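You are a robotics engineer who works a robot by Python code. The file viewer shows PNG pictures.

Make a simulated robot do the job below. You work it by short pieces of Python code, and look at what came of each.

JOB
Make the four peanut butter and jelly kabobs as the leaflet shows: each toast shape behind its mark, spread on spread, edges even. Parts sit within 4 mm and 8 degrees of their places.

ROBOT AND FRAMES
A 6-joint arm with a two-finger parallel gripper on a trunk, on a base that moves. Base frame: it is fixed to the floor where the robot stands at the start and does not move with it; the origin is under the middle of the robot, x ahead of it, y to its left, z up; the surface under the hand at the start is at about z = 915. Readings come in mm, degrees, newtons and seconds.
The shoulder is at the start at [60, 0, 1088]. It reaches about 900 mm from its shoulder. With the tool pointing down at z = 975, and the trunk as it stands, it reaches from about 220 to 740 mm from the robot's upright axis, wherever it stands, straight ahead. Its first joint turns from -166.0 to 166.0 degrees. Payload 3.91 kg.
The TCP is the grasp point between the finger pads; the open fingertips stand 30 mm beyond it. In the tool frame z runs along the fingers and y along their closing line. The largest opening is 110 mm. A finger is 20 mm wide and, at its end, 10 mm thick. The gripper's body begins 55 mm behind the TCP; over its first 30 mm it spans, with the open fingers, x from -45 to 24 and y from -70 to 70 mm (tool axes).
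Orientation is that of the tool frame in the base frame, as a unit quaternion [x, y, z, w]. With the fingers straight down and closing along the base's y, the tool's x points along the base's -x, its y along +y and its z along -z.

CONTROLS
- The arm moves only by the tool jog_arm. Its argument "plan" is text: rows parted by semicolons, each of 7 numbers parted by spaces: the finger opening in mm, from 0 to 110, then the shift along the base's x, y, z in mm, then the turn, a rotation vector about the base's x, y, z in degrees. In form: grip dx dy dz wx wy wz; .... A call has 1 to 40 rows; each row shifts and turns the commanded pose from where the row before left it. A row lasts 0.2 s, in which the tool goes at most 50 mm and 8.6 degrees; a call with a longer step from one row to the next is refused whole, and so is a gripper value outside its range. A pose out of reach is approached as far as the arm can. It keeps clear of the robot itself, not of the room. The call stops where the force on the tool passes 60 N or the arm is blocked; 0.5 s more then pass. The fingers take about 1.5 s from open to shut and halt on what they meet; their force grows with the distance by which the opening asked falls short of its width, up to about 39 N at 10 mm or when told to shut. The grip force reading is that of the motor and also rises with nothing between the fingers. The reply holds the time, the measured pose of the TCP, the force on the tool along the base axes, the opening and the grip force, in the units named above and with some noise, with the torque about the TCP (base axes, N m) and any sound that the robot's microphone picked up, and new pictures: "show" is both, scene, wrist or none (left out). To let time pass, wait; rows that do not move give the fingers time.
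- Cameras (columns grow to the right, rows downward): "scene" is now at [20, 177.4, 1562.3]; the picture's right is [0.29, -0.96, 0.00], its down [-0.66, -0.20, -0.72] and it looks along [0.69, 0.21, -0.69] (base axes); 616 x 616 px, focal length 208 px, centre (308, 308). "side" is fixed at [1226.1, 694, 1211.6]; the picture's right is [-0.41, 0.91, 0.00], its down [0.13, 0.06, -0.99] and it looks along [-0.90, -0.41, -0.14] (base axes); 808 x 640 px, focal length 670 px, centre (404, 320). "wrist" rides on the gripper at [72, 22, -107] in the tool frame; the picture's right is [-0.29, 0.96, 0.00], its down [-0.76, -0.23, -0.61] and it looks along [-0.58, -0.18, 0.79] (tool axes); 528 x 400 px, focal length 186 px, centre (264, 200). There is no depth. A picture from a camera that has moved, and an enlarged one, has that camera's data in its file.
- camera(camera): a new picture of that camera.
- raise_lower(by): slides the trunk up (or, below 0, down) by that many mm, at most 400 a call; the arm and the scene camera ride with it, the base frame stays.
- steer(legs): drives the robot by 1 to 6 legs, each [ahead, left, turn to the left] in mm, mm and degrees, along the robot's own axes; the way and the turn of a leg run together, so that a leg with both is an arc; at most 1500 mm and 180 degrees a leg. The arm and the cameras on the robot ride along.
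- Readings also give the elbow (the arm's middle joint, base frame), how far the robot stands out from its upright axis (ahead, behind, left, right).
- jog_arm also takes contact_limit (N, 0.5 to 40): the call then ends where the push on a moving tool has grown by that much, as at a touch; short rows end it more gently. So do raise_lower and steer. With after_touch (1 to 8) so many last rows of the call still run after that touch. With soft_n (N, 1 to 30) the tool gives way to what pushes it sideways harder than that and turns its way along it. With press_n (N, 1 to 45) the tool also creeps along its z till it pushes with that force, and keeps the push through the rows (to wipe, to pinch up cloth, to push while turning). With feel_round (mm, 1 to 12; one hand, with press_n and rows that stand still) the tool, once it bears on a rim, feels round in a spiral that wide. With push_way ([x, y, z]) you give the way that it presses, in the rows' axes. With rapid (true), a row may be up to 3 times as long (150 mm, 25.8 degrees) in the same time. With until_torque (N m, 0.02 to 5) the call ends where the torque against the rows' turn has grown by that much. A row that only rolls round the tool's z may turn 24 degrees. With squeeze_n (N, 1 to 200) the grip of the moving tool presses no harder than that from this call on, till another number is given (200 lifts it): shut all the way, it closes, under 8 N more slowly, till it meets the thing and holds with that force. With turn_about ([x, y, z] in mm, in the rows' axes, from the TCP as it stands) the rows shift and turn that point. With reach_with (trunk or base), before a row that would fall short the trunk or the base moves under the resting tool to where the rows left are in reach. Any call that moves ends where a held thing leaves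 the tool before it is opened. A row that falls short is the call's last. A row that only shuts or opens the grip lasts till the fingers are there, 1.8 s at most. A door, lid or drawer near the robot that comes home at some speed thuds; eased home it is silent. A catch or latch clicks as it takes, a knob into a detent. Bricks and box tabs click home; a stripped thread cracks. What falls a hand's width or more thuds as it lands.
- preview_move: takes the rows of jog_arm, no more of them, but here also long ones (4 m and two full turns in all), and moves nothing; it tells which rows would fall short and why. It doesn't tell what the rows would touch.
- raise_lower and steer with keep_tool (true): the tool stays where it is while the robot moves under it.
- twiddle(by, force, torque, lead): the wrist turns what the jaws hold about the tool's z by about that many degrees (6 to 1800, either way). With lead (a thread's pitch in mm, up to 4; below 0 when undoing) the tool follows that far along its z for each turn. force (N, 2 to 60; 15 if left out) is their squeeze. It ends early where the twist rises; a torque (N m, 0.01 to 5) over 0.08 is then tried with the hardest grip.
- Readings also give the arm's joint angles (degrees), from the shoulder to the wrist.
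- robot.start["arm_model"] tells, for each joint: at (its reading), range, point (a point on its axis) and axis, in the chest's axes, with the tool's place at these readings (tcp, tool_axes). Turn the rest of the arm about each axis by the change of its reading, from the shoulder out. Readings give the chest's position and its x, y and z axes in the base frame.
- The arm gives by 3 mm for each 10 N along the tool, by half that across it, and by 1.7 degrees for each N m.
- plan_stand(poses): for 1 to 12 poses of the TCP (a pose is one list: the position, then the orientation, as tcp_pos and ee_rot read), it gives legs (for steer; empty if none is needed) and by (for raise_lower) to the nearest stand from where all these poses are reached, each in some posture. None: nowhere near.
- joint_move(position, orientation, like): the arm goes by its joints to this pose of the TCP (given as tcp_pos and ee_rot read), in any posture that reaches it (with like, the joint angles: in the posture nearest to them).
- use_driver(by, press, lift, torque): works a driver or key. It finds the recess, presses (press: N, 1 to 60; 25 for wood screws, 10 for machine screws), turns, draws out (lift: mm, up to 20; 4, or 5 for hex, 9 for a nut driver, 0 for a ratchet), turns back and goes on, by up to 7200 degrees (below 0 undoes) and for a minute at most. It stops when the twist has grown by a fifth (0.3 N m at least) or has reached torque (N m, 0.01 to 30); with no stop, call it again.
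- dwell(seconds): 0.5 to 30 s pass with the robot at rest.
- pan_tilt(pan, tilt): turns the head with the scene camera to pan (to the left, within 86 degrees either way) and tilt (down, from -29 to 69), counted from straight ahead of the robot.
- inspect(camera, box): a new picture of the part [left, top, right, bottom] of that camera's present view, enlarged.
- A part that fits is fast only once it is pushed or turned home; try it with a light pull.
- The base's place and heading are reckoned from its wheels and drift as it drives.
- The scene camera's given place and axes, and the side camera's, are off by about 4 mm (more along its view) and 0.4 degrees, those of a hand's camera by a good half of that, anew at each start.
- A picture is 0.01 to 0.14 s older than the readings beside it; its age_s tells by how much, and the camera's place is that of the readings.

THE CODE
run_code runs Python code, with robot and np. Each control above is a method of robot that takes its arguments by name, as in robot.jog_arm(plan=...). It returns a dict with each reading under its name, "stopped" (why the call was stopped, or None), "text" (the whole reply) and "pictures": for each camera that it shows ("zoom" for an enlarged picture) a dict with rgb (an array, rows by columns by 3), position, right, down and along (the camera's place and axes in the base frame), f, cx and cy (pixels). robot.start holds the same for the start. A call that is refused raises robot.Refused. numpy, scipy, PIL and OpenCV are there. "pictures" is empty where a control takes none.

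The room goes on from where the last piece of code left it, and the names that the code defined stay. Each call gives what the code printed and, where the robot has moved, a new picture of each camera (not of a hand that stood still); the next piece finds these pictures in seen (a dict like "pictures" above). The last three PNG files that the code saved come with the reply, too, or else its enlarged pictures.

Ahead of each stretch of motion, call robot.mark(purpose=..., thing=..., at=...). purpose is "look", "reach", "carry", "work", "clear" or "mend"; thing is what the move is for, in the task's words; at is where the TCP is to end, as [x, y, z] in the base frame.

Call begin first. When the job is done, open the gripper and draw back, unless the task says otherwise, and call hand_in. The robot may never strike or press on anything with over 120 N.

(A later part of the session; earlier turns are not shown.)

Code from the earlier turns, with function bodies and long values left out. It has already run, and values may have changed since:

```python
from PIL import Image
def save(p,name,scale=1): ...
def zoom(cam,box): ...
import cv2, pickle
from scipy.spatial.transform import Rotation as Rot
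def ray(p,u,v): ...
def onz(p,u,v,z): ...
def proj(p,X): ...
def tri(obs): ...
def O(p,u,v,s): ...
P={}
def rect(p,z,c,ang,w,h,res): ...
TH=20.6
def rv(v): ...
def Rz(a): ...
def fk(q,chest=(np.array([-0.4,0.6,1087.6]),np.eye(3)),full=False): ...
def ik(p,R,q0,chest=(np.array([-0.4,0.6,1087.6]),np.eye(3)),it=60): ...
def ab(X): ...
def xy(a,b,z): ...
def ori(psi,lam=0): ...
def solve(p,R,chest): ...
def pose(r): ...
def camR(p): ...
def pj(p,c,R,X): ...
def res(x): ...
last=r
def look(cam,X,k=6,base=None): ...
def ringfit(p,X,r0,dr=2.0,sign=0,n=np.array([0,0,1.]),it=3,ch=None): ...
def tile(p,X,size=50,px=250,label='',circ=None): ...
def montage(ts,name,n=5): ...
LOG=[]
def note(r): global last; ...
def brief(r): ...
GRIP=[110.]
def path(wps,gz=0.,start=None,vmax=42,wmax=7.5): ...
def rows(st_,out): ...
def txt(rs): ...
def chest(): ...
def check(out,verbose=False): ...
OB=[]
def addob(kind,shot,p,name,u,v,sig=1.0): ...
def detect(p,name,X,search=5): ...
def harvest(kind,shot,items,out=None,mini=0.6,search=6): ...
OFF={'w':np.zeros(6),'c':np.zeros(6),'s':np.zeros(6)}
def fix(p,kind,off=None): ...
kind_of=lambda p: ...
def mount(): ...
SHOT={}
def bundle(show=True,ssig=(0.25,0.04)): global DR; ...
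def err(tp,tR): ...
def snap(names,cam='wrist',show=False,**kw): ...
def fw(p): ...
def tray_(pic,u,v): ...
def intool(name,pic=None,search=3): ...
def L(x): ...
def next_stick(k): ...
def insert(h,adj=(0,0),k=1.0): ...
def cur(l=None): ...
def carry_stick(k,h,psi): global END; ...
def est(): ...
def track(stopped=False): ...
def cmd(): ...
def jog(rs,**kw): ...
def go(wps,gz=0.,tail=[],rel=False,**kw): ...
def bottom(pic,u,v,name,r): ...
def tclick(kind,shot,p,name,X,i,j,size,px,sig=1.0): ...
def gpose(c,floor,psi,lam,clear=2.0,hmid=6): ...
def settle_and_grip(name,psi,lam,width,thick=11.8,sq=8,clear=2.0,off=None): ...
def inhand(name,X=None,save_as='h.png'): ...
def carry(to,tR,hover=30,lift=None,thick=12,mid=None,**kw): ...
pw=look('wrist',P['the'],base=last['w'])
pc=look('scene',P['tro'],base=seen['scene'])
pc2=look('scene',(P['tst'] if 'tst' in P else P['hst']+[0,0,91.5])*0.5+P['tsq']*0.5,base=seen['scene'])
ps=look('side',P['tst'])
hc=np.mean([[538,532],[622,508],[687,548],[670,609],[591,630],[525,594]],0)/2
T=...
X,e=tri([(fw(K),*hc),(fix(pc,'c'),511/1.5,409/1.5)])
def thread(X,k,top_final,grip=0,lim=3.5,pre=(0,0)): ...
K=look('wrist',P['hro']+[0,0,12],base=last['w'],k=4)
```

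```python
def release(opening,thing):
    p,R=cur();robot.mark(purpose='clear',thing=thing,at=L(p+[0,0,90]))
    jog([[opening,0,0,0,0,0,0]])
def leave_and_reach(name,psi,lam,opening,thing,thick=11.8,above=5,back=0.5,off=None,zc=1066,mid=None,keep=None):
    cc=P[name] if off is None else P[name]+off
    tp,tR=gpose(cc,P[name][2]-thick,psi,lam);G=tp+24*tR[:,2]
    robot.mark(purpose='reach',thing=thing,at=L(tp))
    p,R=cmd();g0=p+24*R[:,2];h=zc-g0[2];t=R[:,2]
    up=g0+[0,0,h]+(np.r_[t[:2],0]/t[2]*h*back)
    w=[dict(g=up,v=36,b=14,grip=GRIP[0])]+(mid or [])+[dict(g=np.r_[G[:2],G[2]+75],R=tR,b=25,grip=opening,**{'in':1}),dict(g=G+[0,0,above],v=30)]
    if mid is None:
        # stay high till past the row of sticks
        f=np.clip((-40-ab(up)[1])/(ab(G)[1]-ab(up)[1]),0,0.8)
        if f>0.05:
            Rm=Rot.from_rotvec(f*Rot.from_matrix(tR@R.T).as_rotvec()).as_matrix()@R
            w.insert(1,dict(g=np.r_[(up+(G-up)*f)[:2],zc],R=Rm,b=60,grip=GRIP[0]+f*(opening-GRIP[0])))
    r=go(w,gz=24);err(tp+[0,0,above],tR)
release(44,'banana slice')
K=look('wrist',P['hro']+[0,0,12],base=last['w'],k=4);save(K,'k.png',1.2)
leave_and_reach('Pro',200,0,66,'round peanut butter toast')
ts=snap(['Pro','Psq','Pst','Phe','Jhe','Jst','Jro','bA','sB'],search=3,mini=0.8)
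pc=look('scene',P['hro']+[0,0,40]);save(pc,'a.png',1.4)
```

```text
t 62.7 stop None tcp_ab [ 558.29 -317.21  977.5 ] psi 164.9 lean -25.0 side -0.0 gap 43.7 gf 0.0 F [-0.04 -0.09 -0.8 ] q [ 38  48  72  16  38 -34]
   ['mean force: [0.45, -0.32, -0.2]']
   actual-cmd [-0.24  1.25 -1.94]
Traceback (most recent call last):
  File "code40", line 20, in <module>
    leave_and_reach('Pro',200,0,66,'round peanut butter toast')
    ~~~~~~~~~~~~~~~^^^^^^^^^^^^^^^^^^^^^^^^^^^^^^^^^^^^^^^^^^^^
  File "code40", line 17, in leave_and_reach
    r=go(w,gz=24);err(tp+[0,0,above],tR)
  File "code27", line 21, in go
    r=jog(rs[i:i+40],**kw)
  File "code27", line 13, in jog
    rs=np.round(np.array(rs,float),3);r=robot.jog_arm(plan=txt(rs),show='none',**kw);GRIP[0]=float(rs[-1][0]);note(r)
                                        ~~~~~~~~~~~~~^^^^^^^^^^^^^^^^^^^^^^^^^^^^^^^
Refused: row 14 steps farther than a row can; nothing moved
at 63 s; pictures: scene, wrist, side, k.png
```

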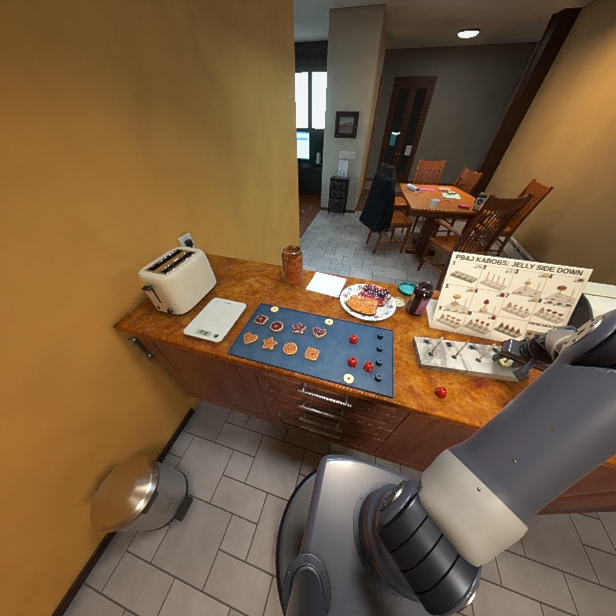

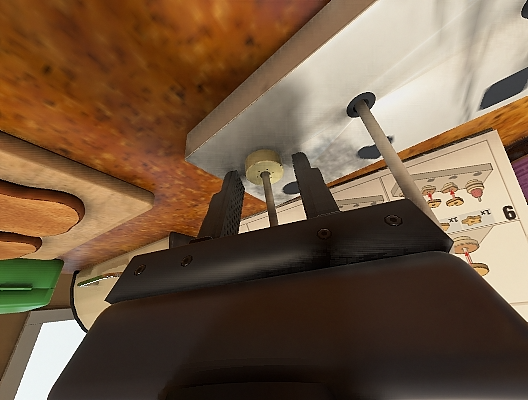

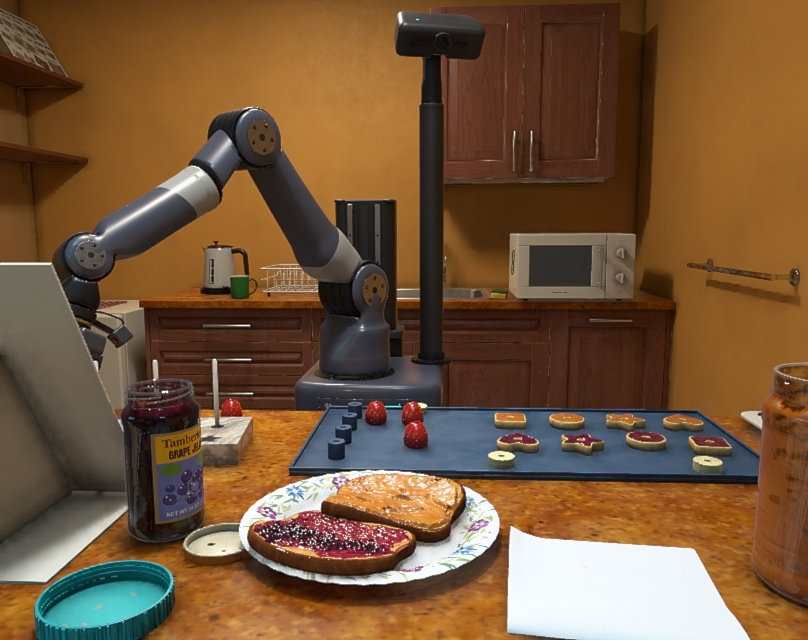

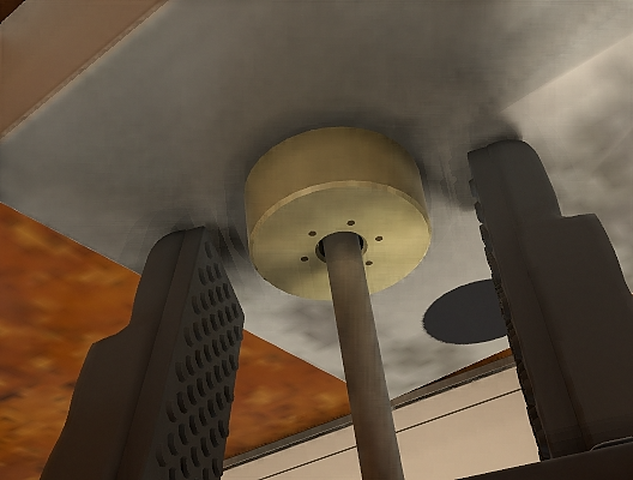

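```python
def path(wps,gz=0.,start=None,vmax=44,wmax=7.8):
    p,R=start if start is not None else cur()
    G=[p+gz*R[:,2]];Rs=[R];gr=[GRIP[0]];Ln=[];V=[];Wm=[]
    for w in wps:
        G.append(np.array(w.get('g',G[-1]),float));Rs.append(w.get('R',Rs[-1]));gr.append(w.get('grip',gr[-1]))
        d=np.linalg.norm(G[-1]-G[-2]);a=np.degrees(Rot.from_matrix(Rs[-1]@Rs[-2].T).magnitude())
        V.append(w.get('v',vmax));Wm.append(w.get('w',wmax));Ln.append(max(d/V[-1],a/Wm[-1],0.3))
    S=np.r_[0,np.cumsum(Ln)];RV=[Rot.from_matrix(Rs[i+1]@Rs[i].T).as_rotvec() for i in range(len(Ln))]
    def lin(s):
        i=min(max(np.searchsorted(S,s)-1,0),len(Ln)-1);f=(s-S[i])/Ln[i]
        return G[i]+f*(G[i+1]-G[i]),Rot.from_rotvec(f*RV[i]).as_matrix()@Rs[i],gr[i]+f*(gr[i+1]-gr[i]),V[i],Wm[i]
    B=[]
    for i in range(1,len(Ln)):
        b=wps[i-1].get('b',20);k0,k1=(2.2,1) if wps[i-1].get('in') else (1,2.2)
        if b>0: B.append((i,min(0.5*Ln[i-1],k0*b*Ln[i-1]/max(np.linalg.norm(G[i]-G[i-1]),1e-3)),min(0.5*Ln[i],k1*b*Ln[i]/max(np.linalg.norm(G[i+1]-G[i]),1e-3))))
    def at(s):
        for i,h0,h1 in B:
            if S[i]-h0<s<S[i]+h1:
                f=(s-S[i]+h0)/(h0+h1);A=lin(S[i]-h0);C=lin(S[i]+h1)
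                ra=Rot.from_matrix(A[1]@Rs[i].T).as_rotvec();rb=Rot.from_matrix(C[1]@Rs[i].T).as_rotvec()
                return (1-f)**2*A[0]+2*f*(1-f)*G[i]+f*f*C[0],Rot.from_rotvec((1-f)**2*ra+f*f*rb).as_matrix()@Rs[i],lin(s)[2],(A[3]*(1-f)+C[3]*f)*(1-0.9*f*(1-f)),A[4]*(1-f)+C[4]*f
        return lin(s)
    ss=np.linspace(0,S[-1],int(S[-1]*8)+8);D=[at(s) for s in ss]
    dt=[max(np.linalg.norm(b[0]-a[0])/b[3],np.linalg.norm(b[0]-gz*b[1][:,2]-a[0]+gz*a[1][:,2])/48,np.degrees(Rot.from_matrix(b[1]@a[1].T).magnitude())/b[4],1e-4) for a,b in zip(D[:-1],D[1:])]
    T=np.r_[0,np.cumsum(dt)];n=1
    while True:
        sp=np.minimum(1,np.minimum(0.4+0.35*np.arange(n),0.35+0.35*np.arange(n)[::-1]))
        if sp.sum()>=T[-1]: break
        n+=1
    out=[]
    for t in np.cumsum(sp)/sp.sum()*T[-1]:
        g,Rk,gp,_,_=at(min(np.interp(t,T,ss),S[-1]));out.append((g-gz*Rk[:,2],Rk,gp))
    return (p,R),out
STACK={'ro':[(16,957)],'he':[],'sq':[],'st':[]};GONE={'bD'}
PR={'b':16,'s':15,'P':27,'J':27}
def obstacles(skip=()):
    O={};th=np.linspace(0,2*np.pi,24,endpoint=False);ring=np.c_[np.cos(th),np.sin(th),0*th]
    for k in STACK:
        O['stick '+k]=np.vstack([P['h'+k]+(P['t'+k]-P['h'+k])*f+3*ring[::4] for f in np.linspace(0,1,14)])
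        for j,(r,z) in enumerate(STACK[k]): O[f'part {k} {j}']=np.vstack([np.r_[P['h'+k][:2],z-dz]+r*ring for dz in (0,10)])
    for k in ['bA','bB','bC','bD','sA','sB','sC','sD','Psq','Pro','Pst','Phe','Jsq','Jro','Jst','Jhe']:
        if k not in GONE: O[k]=np.vstack([P[k]+PR[k[0]]*ring*f-[0,0,dz] for f,dz in (((0.4,0),(0.8,9),(1,20)) if k[0]=='s' else ((1,0),(0.5,0)))])
    O['sockets']=np.vstack([np.r_[P[k][:2],941]+11*ring[::3] for k in ('k1','k2','k3','k4')])
    O['leaflet']=np.array([xy(702+145*f,b,915+266*f) for f in np.linspace(0,1,16) for b in np.linspace(-118,-485,20)])
    O['jar']=np.vstack([xy(783,-58,z)+45*ring for z in (960,1010,1060)])
    return {k:v for k,v in O.items() if k not in skip}
def boxes(gap):
    h=gap/2;B=[((-24,-70,-105),(24,70,-55)),((-45,-19,-97),(-24,19,-60)),((-40,-40,-250),(40,40,-105)),((58,4,-136),(98,44,-98))]
    for s in (1,-1):
        for t,z0,z1 in ((10,0,30),(15,-45,0),(17,-55,-45)): B.append(((-10,min(s*h,s*(h+t)),z0),(10,max(s*h,s*(h+t)),z1)))
    return np.array(B,float)
def clearance(out,skip=(),held=None):
    O=obstacles(skip);best={};low=1e9
    for p,R,g in out:
        Bx=boxes(g if g>held_w[0]-6 else held_w[0]-3)
        cs=np.array([[b[i][0],b[j][1],b[k][2]] for b in Bx for i in(0,1) for j in(0,1) for k in(0,1)])@R.T+p
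        A=cs@Rz(TH);fl=np.where((A[:,0]>480)&(A[:,0]<640)&(A[:,1]<-40)&(A[:,1]>-365),945.2,np.where((A[:,1]>25)&(A[:,0]>355),919.8,np.where(A[:,0]>335,914.3,0)))
        low=min(low,(cs[:,2]-fl).min())
        for k,X in O.items():
            Y=(X-p)@R;d=np.linalg.norm(np.maximum(0,np.maximum(Bx[:,None,0]-Y,Y-Bx[:,None,1])),axis=2).min()
            best[k]=min(best.get(k,1e9),d)
    near=sorted(best.items(),key=lambda x:x[1])[:4];print('   clear: floor %.1f'%low,[(k,round(v,1)) for k,v in near]);return min(low+3,near[0][1])
held_w=[32.]
def go(wps,gz=0.,tail=[],rel=False,skip=(),dry=False,start=None,**kw):
    s,out=path(wps,gz,start=start or (cur() if rel else cmd()));ok=check(out,verbose=dry)
    c=clearance(out,skip)
    if dry: print('rows',len(out));return out
    assert ok,'limits';assert c>2,'clearance'
    rs=rows(s,out)
    if len(tail): rs=np.vstack([rs,tail])
    for i in range(0,len(rs),40):
        r=jog(rs[i:i+40],**kw)
        if r['stopped']: break
    return r
leave_and_reach('Pro',200,0,66,'round peanut butter toast')
ts=snap(['Pro','Psq','Pst','Phe','Jhe','Jst','Jro','bA','sB'],search=3,mini=0.8)
pc=look('scene',P['hro']+[0,0,40]);save(pc,'a.png',1.4);montage(ts,'m.png',8)
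```

```text
clear: floor 7.9 [('Pro', np.float64(6.1)), ('stick he', np.float64(6.6)), ('part ro 0', np.float64(8.6)), ('Psq', np.float64(11.7))]
t 68.9 stop None tcp_ab [433.62 392.21 958.3 ] psi -160.1 lean -0.0 side 0.1 gap 65.0 gf 0.1 F [0.18 0.47 0.2 ] q [-45  46  74   0  59  24]
   actual-cmd [-1.53  0.06  0.6 ]
  err ab [-1.67  0.18  0.05] rot [0.05 0.09 0.  ] tcp est [434.27 391.97 957.79]
at 69 s; pictures: scene, wrist, side, a.png, m.png
```

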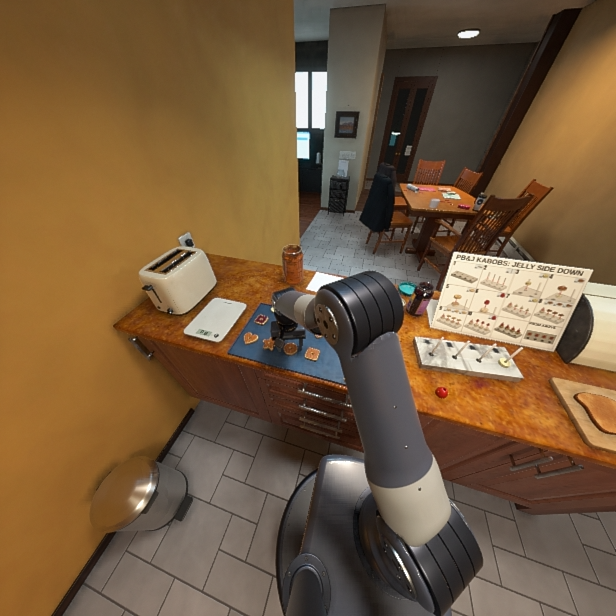

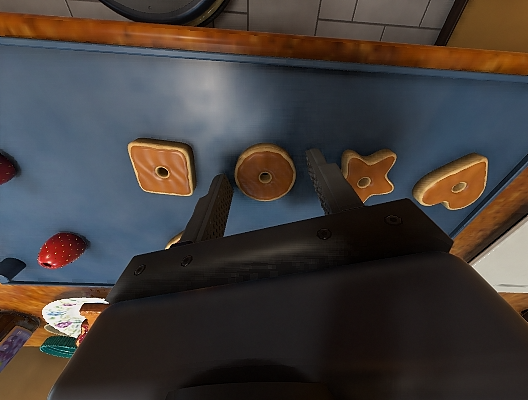

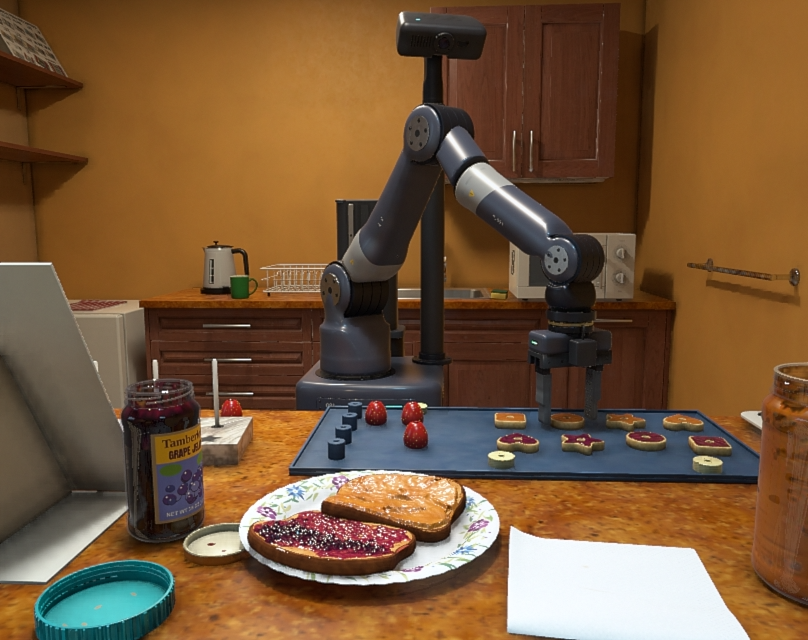

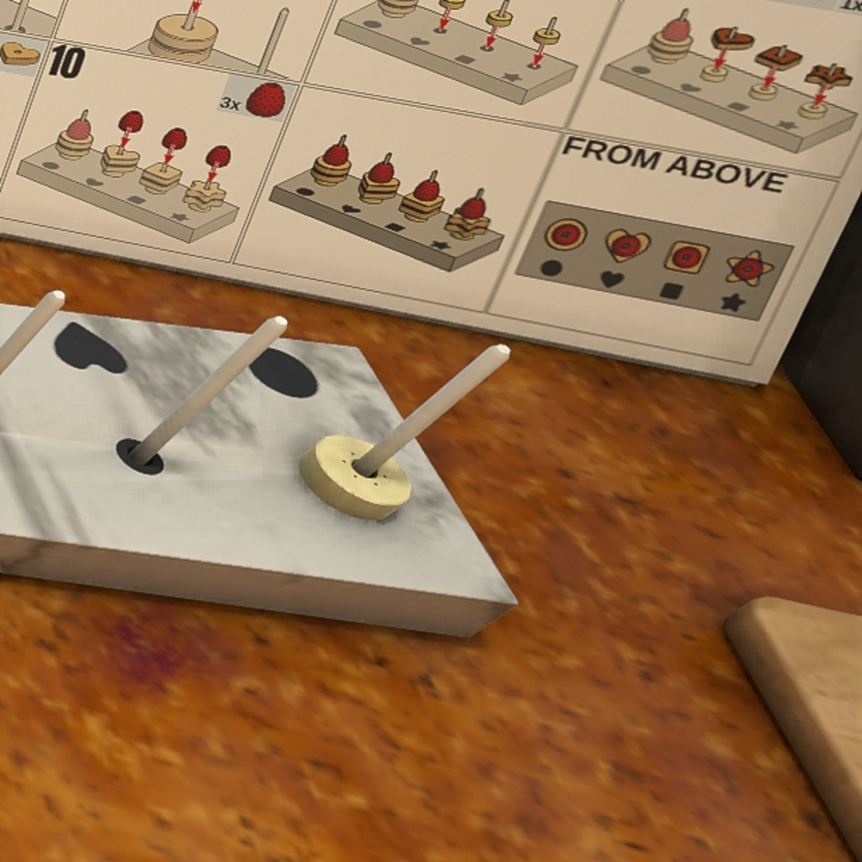

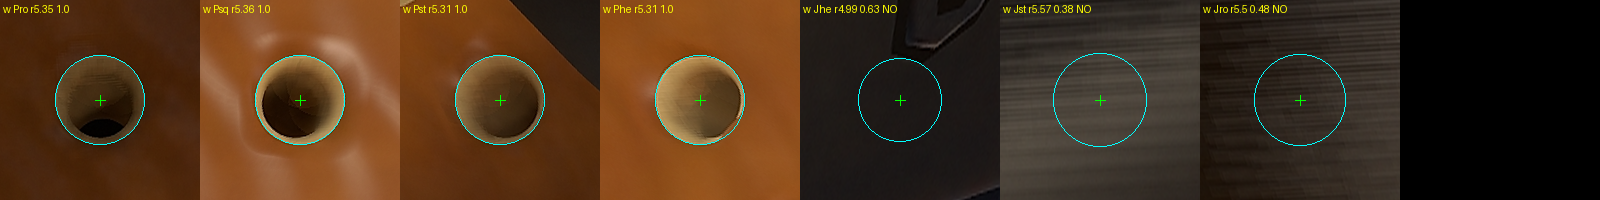

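```python
bundle(ssig=(0.5,0.08))
def tips(keys,update=True):
    sc=robot.camera(camera='scene')['pictures']['scene'];T=[]
    for k in keys:
        X=P['t'+k];pc=fix(look('scene',X,base=sc),'c');im=rect(pc,X[2],X,TH,20,20,0.1).astype(np.float32)
        g=im[...,2];n=19;yy,xx=np.mgrid[-n:n+1,-n:n+1];ker=(np.hypot(xx,yy)<17).astype(np.float32);f=cv2.filter2D(g,-1,ker/ker.sum())
        yy,xx=np.mgrid[:200,:200];f[np.hypot(xx-100,yy-100)>80]=0
        i,j=np.unravel_index(f.argmax(),f.shape);c=X+xy((99.5-i)*.1+0.15,(99.5-j)*.1-0.1,0)
        print('tip',k,ab(c),'moved',ab(c-X)[:2],'bright',round(float(f.max())));T.append(tile(pc,c,20,200,k,circ=1.75))
        if update and f.max()>170: P['t'+k]=c
    montage(T,'t.png',4)
# freeze tips: they may shift in their holes from now on
OB[:]=[(o[0],o[1],o[2],o[3]+'_0' if o[3] in('tro','the','tsq','tst') else o[3],*o[4:]) for o in OB]
for k in('tro','the','tsq','tst'):P[k+'_0']=P[k].copy()
tips(['ro','he','sq','st'])
held_w[0]=50
settle_and_grip('Pro',200,0,50,sq=3)
HT,HN,_=inhand('Pro');GONE.add('Pro')
p,R=cur();print('tip z',(p+R@[0,0,30])[2],P['Pro'][2])
```

```text
rms {'w': 0.26, 'c': 0.26, 's': 0.23} fing [-4.14 -1.14 -3.35 -2.2   1.91 -2.62  3.49  2.4  -1.49 -0.6   0.24 -1.87
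  1.08  1.99]
OFF {'w': array([-2.32, -0.62,  0.99,  0.29, -0.27, -0.05]), 'c': array([-0.44, -0.07,  0.47, -0.2 ,  0.27, -0.08]), 's': array([-12.18,   2.75,   0.37,   0.06,   0.48,   0.38])} DR [0.75 0.9  0.45] sd w [0.34 0.4  0.71 0.08 0.06 0.05]
true mount [  71.84   20.29 -105.43] given [  71.27   22.54 -106.59]
worst [('w', 0, 'k1', [-1.2, -0.2]), ('w', 0, 'sB', [-0.8, -0.4]), ('c', 0, 'k3', [-0.7, -0.6]), ('s', 0, 'sD', [0.4, 0.7])]
shots {22: [0.84, 0.15, -0.22, 0.01, 0.03, 0.03], 25: [-0.15, 0.04, 0.01, -0.0, -0.01, -0.0], 27: [-0.05, -0.68, -0.6, 0.05, 0.03, -0.04], 30: [0.4, 0.05, -0.16, -0.0, 0.04, 0.03]}
tip ro [ 564.1  -317.8  1036.97] moved [-4.2   1.45] bright 218
tip he [ 556.1  -243.73 1036.88] moved [-0.    0.05] bright 218
tip sq [ 546.61 -167.34 1036.97] moved [-0.1  -0.05] bright 218
tip st [ 538.29  -90.99 1036.74] moved [ 0.2  -0.15] bright 228
correction [ 1.84 -1.1  -5.25] 5.35 1.0
t 70.4 stop None tcp_ab [437.58 391.37 954.  ] psi -160.0 lean 0.0 side -0.1 gap 48.2 gf 4.6 F [ 0.19 -0.07  0.7 ] q [-44  47  74   0  59  24]
   actual-cmd [0.29 0.08 1.4 ]
in hand Pro [ 0.59 -0.07 21.11] r 5.3 1.0 world [437.51 390.34 932.34]
tip z 923.4509476313165 932.3371715040663
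at 70 s; pictures: scene, wrist, side, t.png, h.png
```

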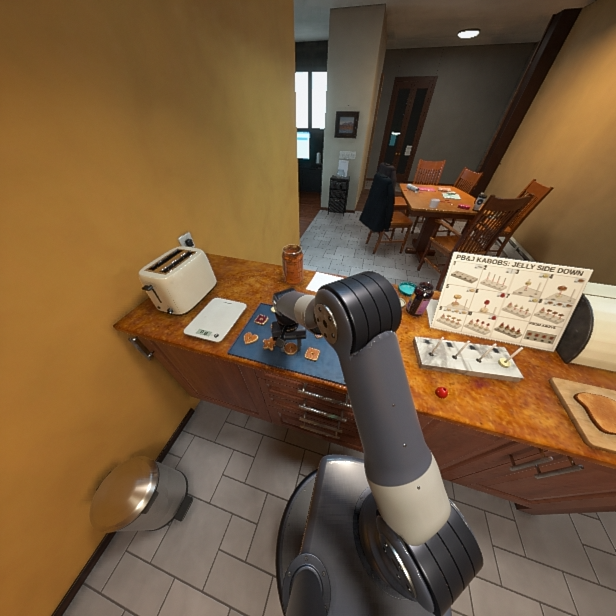

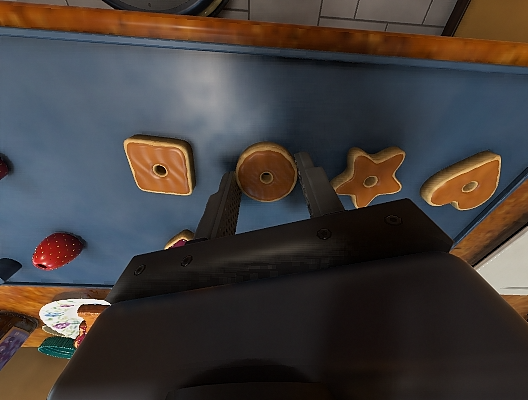

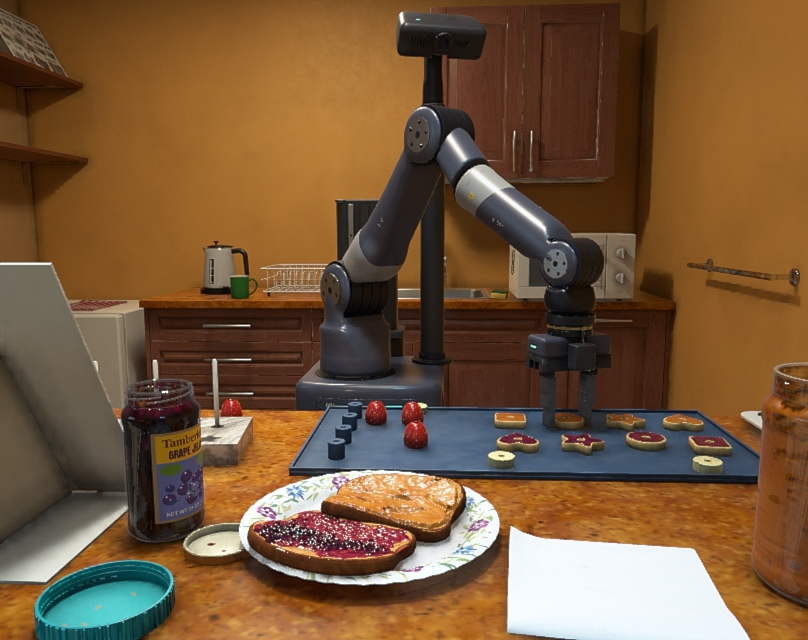

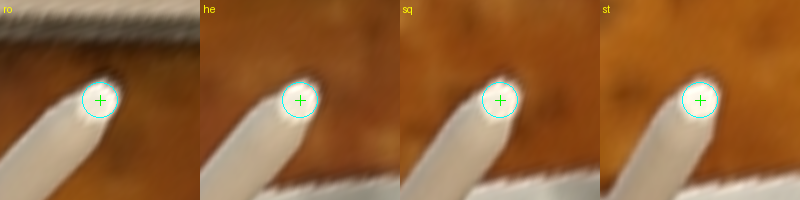

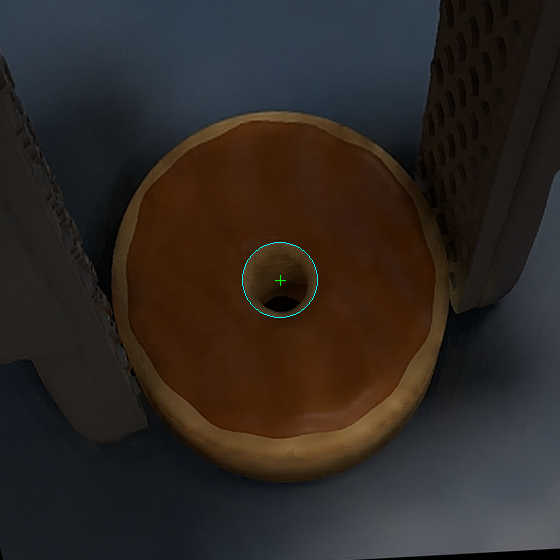

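```python
def carry(to,tR,hover=30,thick=12,mid=None,zc=1064,**kw):
    p,R=cmd();gz=24;g0=p+gz*R[:,2]
    tp=to+[0,0,hover+thick]-tR@HT;G=tp+gz*tR[:,2];zc=max(zc+thick-12,G[2]+10)
    up=np.r_[g0[:2],g0[2]+70];top=np.r_[G[:2],zc]
    w=[dict(g=up,v=34,b=25)]
    if mid is not None: w+=mid
    else:
        f=np.clip((-20-ab(up)[1])/(ab(G)[1]-ab(up)[1]),0.15,0.8)
        Rm=Rot.from_rotvec(f*Rot.from_matrix(tR@R.T).as_rotvec()).as_matrix()@R
        w+=[dict(g=np.r_[(up+(G-up)*f)[:2],zc],R=Rm,b=40)]
    w+=[dict(g=top,R=tR,b=7,**{'in':1}),dict(g=G,v=16)]
    r=go(w,gz=gz,**kw)
    if not kw.get('dry'): err(tp,tR)
    return r
def hoverlook(name,k,r0=None,sign=None):
    """measure the hole in the hand again, show the scene"""
    global HT
    p,R=cur();X=p+R@HT;pic=look('wrist',X-[0,0,10],base=last['w'],k=4);f=fix(pic,'w')
    c,rr,rms,inl=detect(f,name,X,2.5);print('hole in hand',R.T@(c-p),'was',HT,rr,inl)
    pc=look('scene',P['t'+k]);fc=fix(pc,'c');pe,Re=est()
    print('tip-hole by camera pose',ab(P['t'+k]-c),'by mean pose',ab(P['t'+k]-(pe+Re@R.T@(c-p))))
    montage([tile(f,c,70,420,'hole',rr),tile(f,P['t'+k],70,420,'tip',1.75),tile(fc,c,70,420,'scene hole',rr),tile(fc,P['t'+k],70,420,'scene tip',1.75)],'m.png',4)
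    return c,pe+Re@R.T@(c-p),f,fc
tR=ori(165)
robot.mark(purpose='carry',thing='round peanut butter toast onto its kabob',at=L(P['hro']+[0,0,24]-tR@HT))
carry(P['tro'],tR,hover=12)
c,cm,f,fc=hoverlook('Pro','ro')
```

```text
clear: floor 15.8 [('Psq', np.float64(19.9)), ('Pst', np.float64(21.0)), ('stick he', np.float64(25.2)), ('stick ro', np.float64(25.6))]
t 75.8 stop None tcp_ab [ 563.04 -318.78 1083.  ] psi 165.1 lean -0.2 side -0.0 gap 48.2 gf 3.3 F [0.04 0.09 0.4 ] q [ 34  54  37   0  88 -20]
   actual-cmd [-1.13 -0.91  0.77]
  err ab [-1.51 -0.98  0.59] rot [ 0.1  -0.27  0.12] tcp est [ 563.18 -318.87 1082.67]
hole in hand [ 0.43 -0.09 21.11] was [ 0.59 -0.07 21.11] 5.22 0.79
tip-hole by camera pose [  1.26   1.01 -24.58] by mean pose [  1.34   1.   -24.75]
at 76 s; pictures: scene, wrist, side, m.png
```

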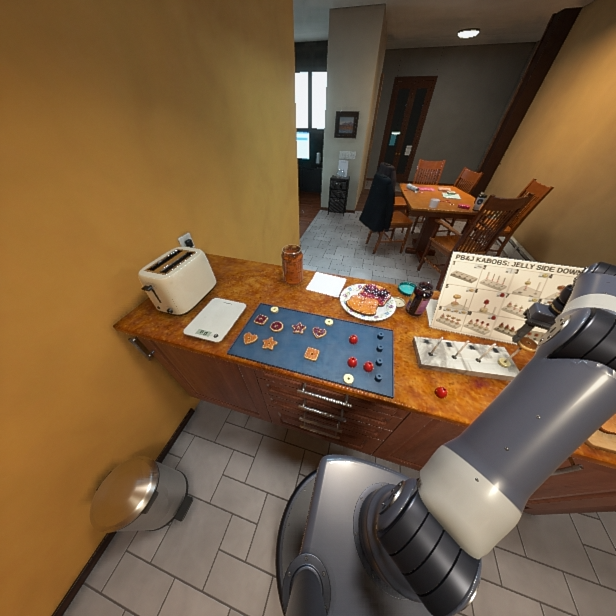

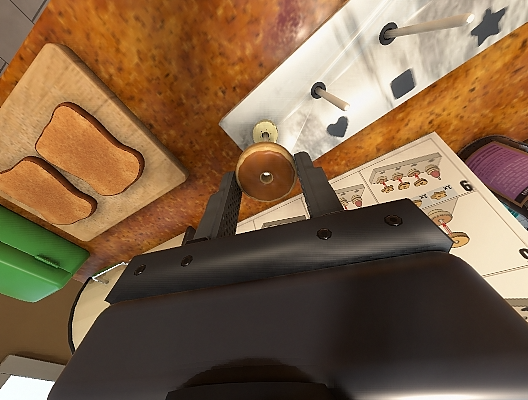

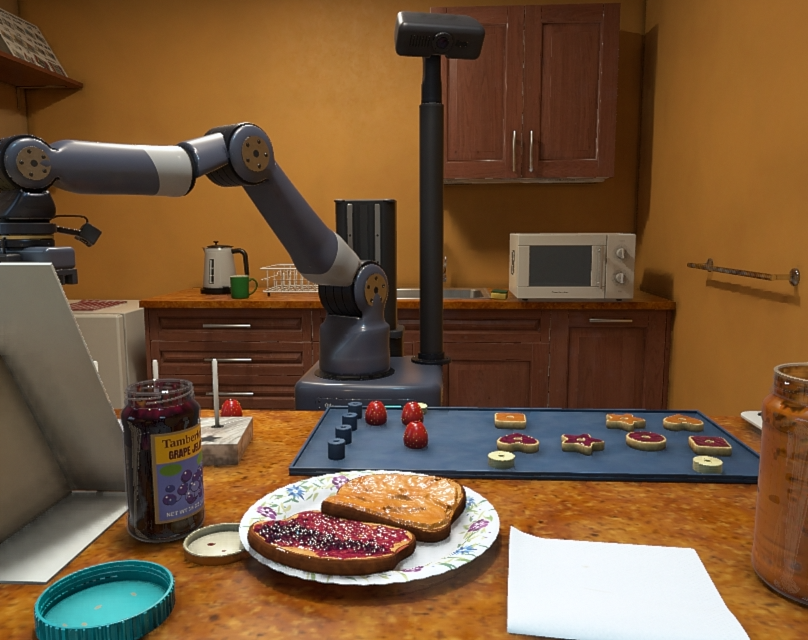

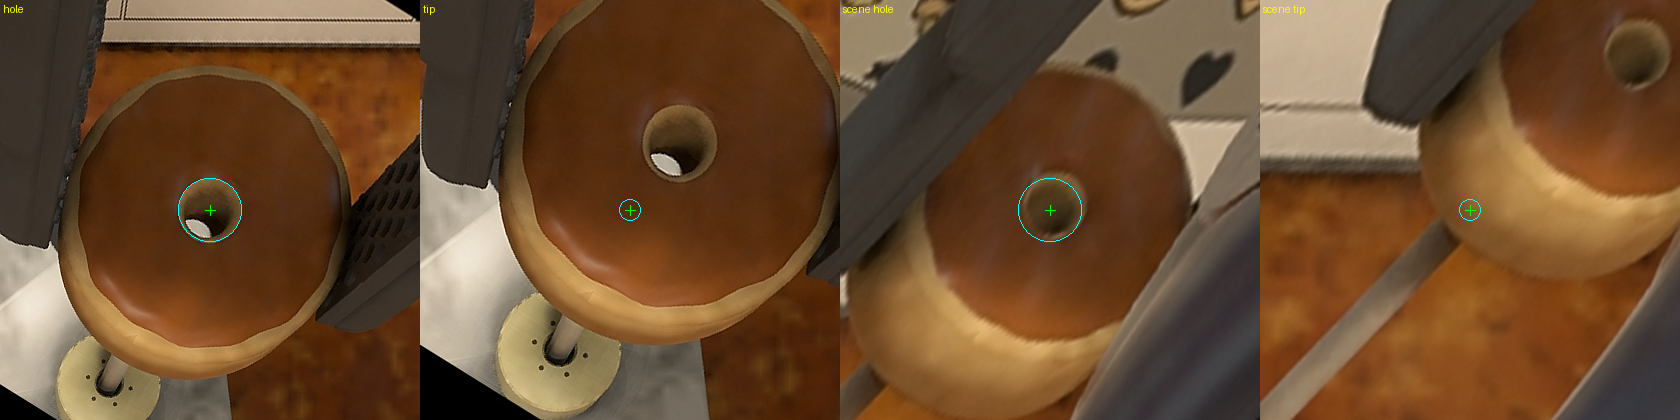

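```python
left=thread(cm+xy(0.3,-0.3,0),'ro',969.2)
K=look('wrist',P['hro']+[0,0,24],base=last['w'],k=4);save(K,'k.png',1.2)
```

```text
t 80.1 stop None tcp_ab [ 565.9  -318.58  989.3 ] psi 165.1 lean -0.2 side -0.0 gap 48.2 gf 3.6 F [0.48 0.14 1.1 ] q [ 34  58  45   0  76 -20]
   actual-cmd [ 0.42 -0.17 -0.17]
left to go -0.7800998691673158
at 80 s; pictures: scene, wrist, side, k.png
```

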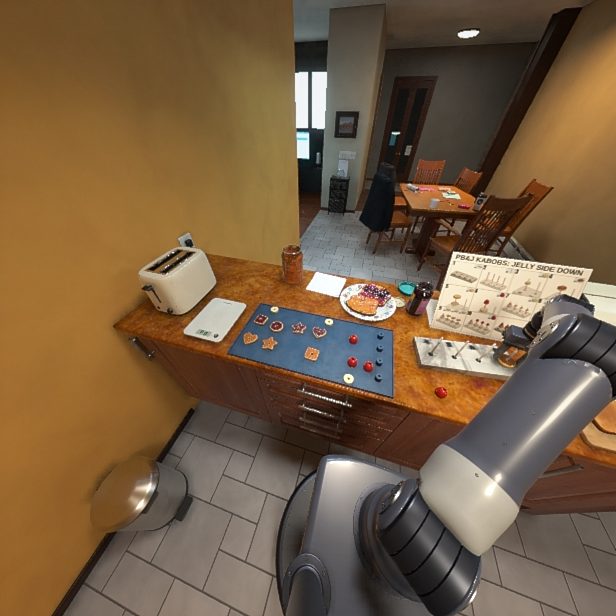

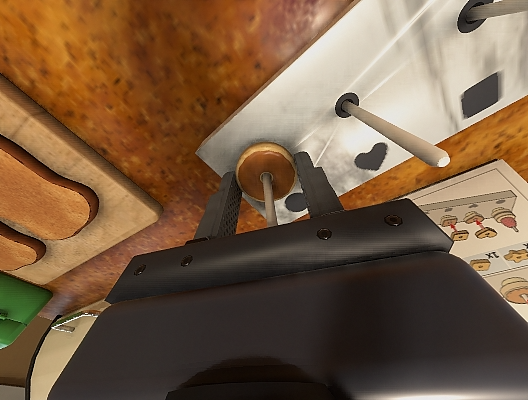

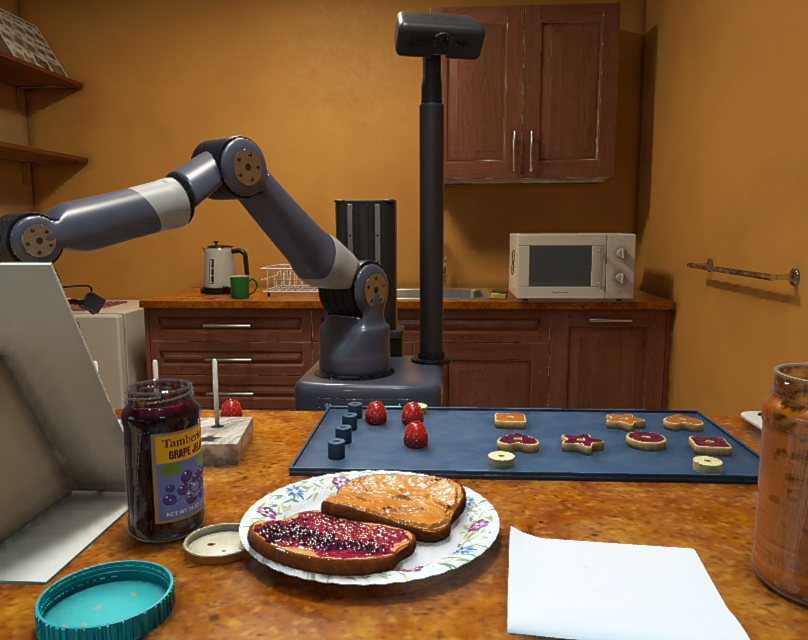

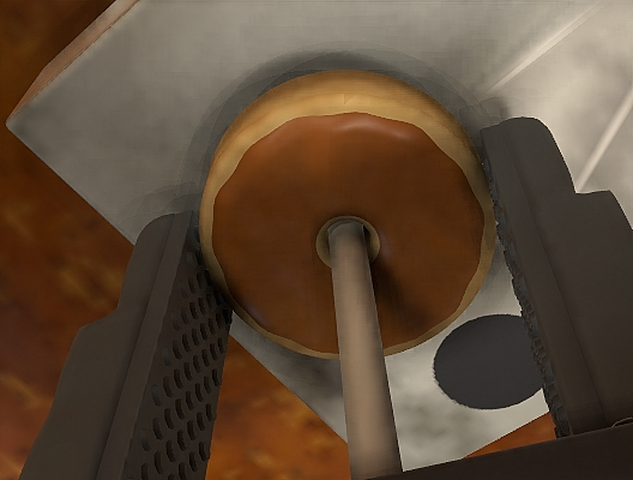

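```python
def freeze(k):
    OB[:]=[(o[0],o[1],o[2],k+'_0' if o[3]==k else o[3],*o[4:]) for o in OB];P[k+'_0']=P[k].copy()
freeze('Pro');freeze('bD')
STACK['ro'].append((25,969))
release(62,'round peanut butter toast')
leave_and_reach('Jro',90,45,66,'round jelly toast',above=6)
ts=snap(['Jro','Jsq','Jst','Pst','Phe','bC','Psq','Jhe'],search=3,mini=0.8);montage(ts,'m.png',8)
b=look('side',P['Jro']+[0,0,10]);save(b,'b.png',1.0)
```

```text
t 80.7 stop None tcp_ab [ 565.25 -318.87  988.3 ] psi 165.1 lean -0.1 side 0.1 gap 61.9 gf 0.0 F [ 0.06  0.73 -0.4 ] q [ 34  59  45   0  76 -20]
   ['mean force: [0.41, 0.29, 0.7]']
   actual-cmd [-0.06 -0.36 -1.16]
   clear: floor 8.7 [('part ro 1', np.float64(6.1)), ('Jro', np.float64(6.1)), ('stick st', np.float64(15.4)), ('Pst', np.float64(16.3))]
t 87.9 stop None tcp_ab [524.21 464.67 955.5 ] psi 90.1 lean 45.0 side 0.0 gap 65.1 gf 0.1 F [-0.48  0.71 -0.2 ] q [-32  56  69  58  45  82]
   actual-cmd [ 1.6   0.82 -0.76]
  err ab [1.87 1.48 0.08] rot [-0.    0.01 -0.01] tcp est [524.38 466.09 956.82]
at 88 s; pictures: scene, wrist, side, m.png, b.png
```

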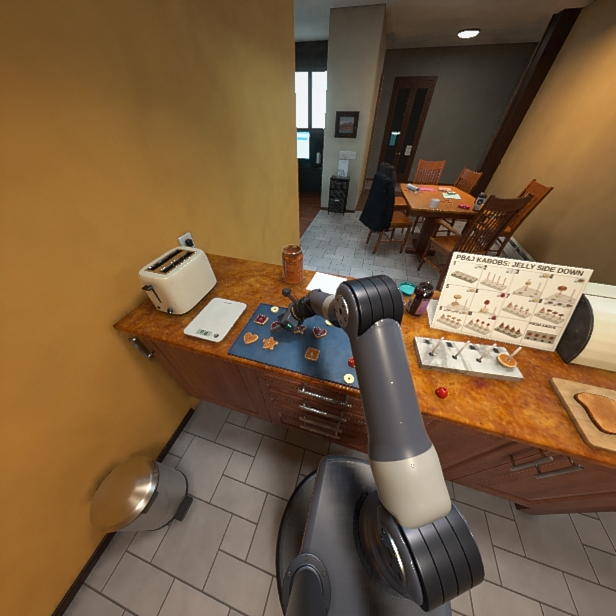

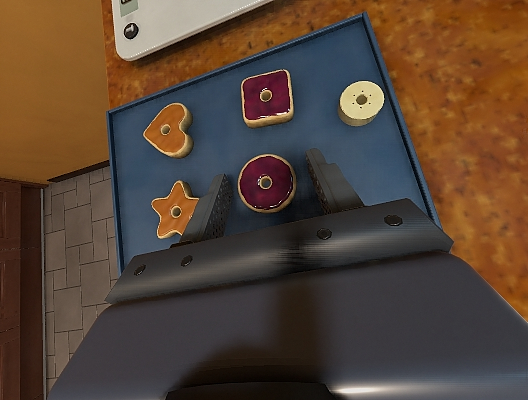

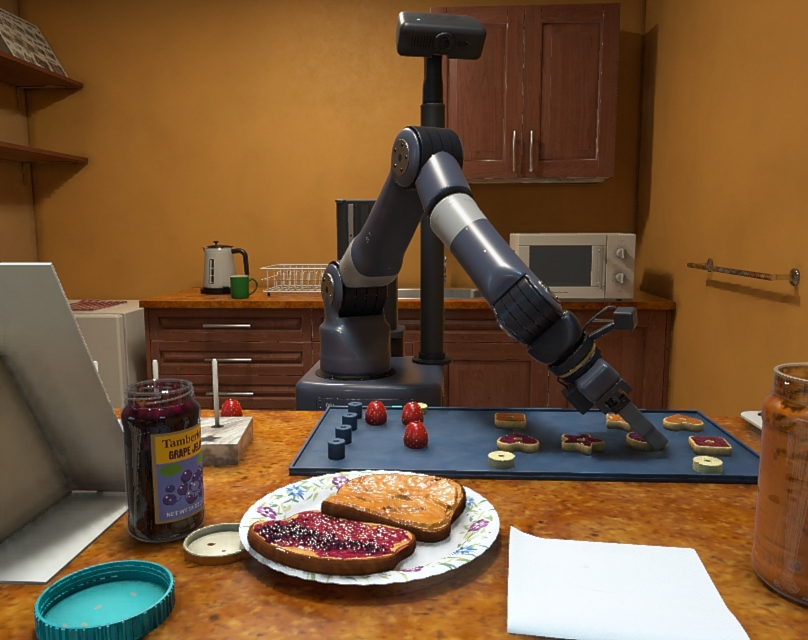

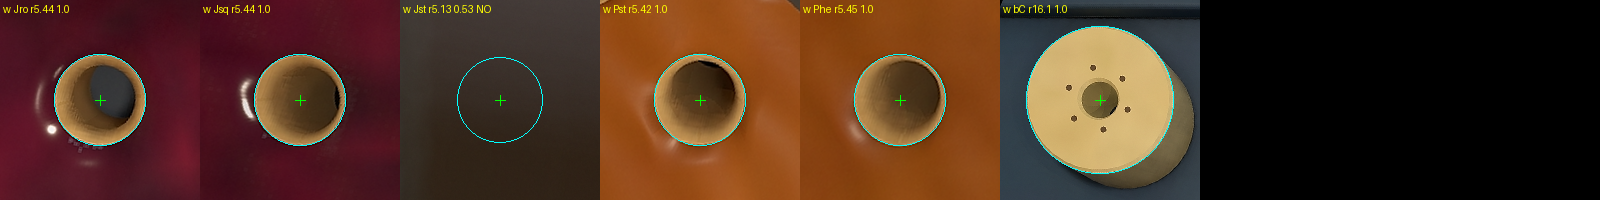

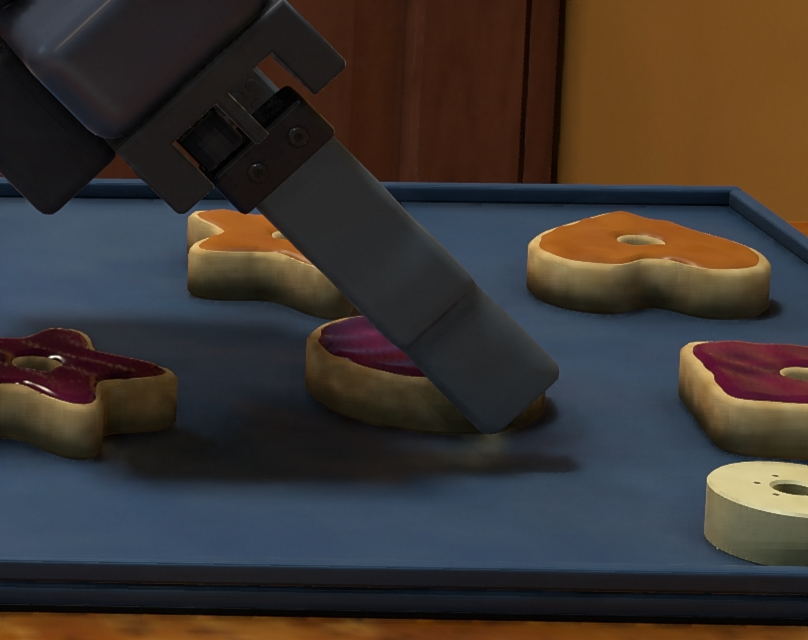

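```python
bundle(ssig=(0.5,0.08))
p,R=cur();fb=fix(b,'s')
for x,y in ((-10,42),(10,42),(-10,-42),(10,-42)):
    X=p+R@[x,y,30];print(ab(X),proj(fb,X))
print(ab(P['Jro']),ab(P['Jsq']),ab(P['Jst']),ab(P['Psq']))
print('shot',SHOT[len(LOG)],camR(last['w'])@SHOT[len(LOG)][:3], 'read-cam',ab(LOG[-1]['p']-p))
```

```text
rms {'w': 0.26, 'c': 0.27, 's': 0.24} fing [-7.72 -1.59 -6.82 -3.19  1.14 -3.66  2.59  1.08 -2.98 -1.11 -0.74 -2.48
  0.04  1.15]
OFF {'w': array([-2.23, -0.47,  0.48,  0.25, -0.21, -0.04]), 'c': array([-0.31, -0.49, -0.48, -0.18,  0.22, -0.06]), 's': array([-11.71,   2.09,  -0.03,   0.06,   0.46,   0.31])} DR [0.91 1.04 0.46] sd w [0.32 0.37 0.63 0.08 0.05 0.05]
true mount [  72.07   20.39 -105.88] given [  71.34   22.49 -106.55]
worst [('w', 0, 'k1', [-1.2, -0.2]), ('w', 0, 'sB', [-0.8, -0.5]), ('c', 0, 'k3', [-0.7, -0.6]), ('s', 0, 'sD', [0.4, 0.8])]
shots {25: [-0.07, 0.09, 0.01, -0.01, -0.0, -0.0], 27: [0.01, -0.59, -0.45, 0.04, 0.03, -0.03], 30: [0.55, 0.24, -0.65, -0.01, 0.1, 0.03], 35: [0.47, 0.25, 0.71, -0.04, 0.07, -0.02]}
[566.38 480.22 928.53] [492.86 433.37]
[566.38 494.37 942.67] [564.9  369.24]
[482.38 480.24 928.55] [376.14 312.47]
[482.38 494.38 942.69] [441.34 253.77]
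[522.28 479.29 933.35] [538.77 555.23 933.31] [537.84 391.17 933.43] [435.48 309.91 933.48]
shot [ 0.47  0.25  0.71 -0.04  0.07 -0.02] [ 0.33 -0.12 -0.81] read-cam [-0.17 -1.42 -1.32]
at 88 s; pictures: none, as the robot has not moved
```

```python
def now():
    """tool pose, with the correction that the landmarks gave for this shot (else the mean of both readings)"""
    if len(LOG) not in SHOT: return est()
    s=SHOT[len(LOG)];l=LOG[-1];Mp,MR=mount();o=OFF['w']
    cR=l['cR']@rv(o[3:]+s[3:]);cp=l['cp']+l['cR']@(o[:3]+s[:3]);R=cR@(MR@rv(o[3:])).T
    return cp-R@(Mp+MR@o[:3]),R
def wpic(pic,pose_=None):
    """wrist picture placed by a given tool pose"""
    p,R=pose_ or now();Mp,MR=mount();o=OFF['w'];cR=R@MR@rv(o[3:]);q=dict(pic)
    q.update(position=p+R@(Mp+MR@o[:3]),right=cR[:,0],down=cR[:,1],along=cR[:,2]);return q
def settle_and_grip(name,psi,lam,width,thick=11.8,sq=3,clear=2.0,off=None):
    pic=wpic(look('wrist',P[name],base=last['w']));c,rr,rms,inl=detect(pic,name,P[name],3)
    if inl<0.6: c=P[name]
    cc=c if off is None else c+off
    tp,tR=gpose(cc,P[name][2]-thick,psi,lam,clear);p,R=now();d=tp-p;print('correction',ab(d),rr,inl)
    w=np.degrees(Rot.from_matrix(tR@R.T).as_rotvec());g=GRIP[0];held_w[0]=width
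    return jog([[g-(g-width-7)/2,*(d*0.6),*(w*0.6)],[width+7,*(d*0.4),*(w*0.4)],[0,0,0,0,0,0,0]],squeeze_n=sq)
def inhand(name,X=None,save_as='h.png',size=80):
    X=P[name] if X is None else X
    pic=wpic(look('wrist',X,base=last['w'],k=3.5));c,rr,rms,inl=detect(pic,name,X,4);p,R=now()
    t=R.T@(c-p);print('in hand',name,t,'r',rr,inl,'world',ab(c))
    if save_as: Image.fromarray(tile(pic,c,size=size,px=560,circ=rr)).save(save_as)
    return t,R.T@np.array([0,0,1.]),pic
settle_and_grip('Jro',90,45,50)
HT,HN,_=inhand('Jro');GONE.add('Jro');freeze('Jro')
b=look('side',P['Jro']+[0,0,10]);save(b,'b.png',1.0)
p,R=now();print('corner',ab(p+R@[-10,0,30]),HN)
```

```text
correction [-2.49 -0.61 -4.13] 5.38 1.0
t 89.7 stop None tcp_ab [522.15 463.74 949.6 ] psi 89.9 lean 44.9 side -0.1 gap 46.8 gf 1.7 F [ 0.27 -0.42 -0.2 ] q [-32  56  70  59  45  81]
   actual-cmd [ 1.12 -0.07 -1.96]
in hand Jro [-0.57  0.37 23.44] r 5.18 1.0 world [522.15 479.96 933.35]
corner [521.76 477.9  922.04] [ 0.71 -0.   -0.71]
at 90 s; pictures: scene, wrist, side, h.png, b.png
```

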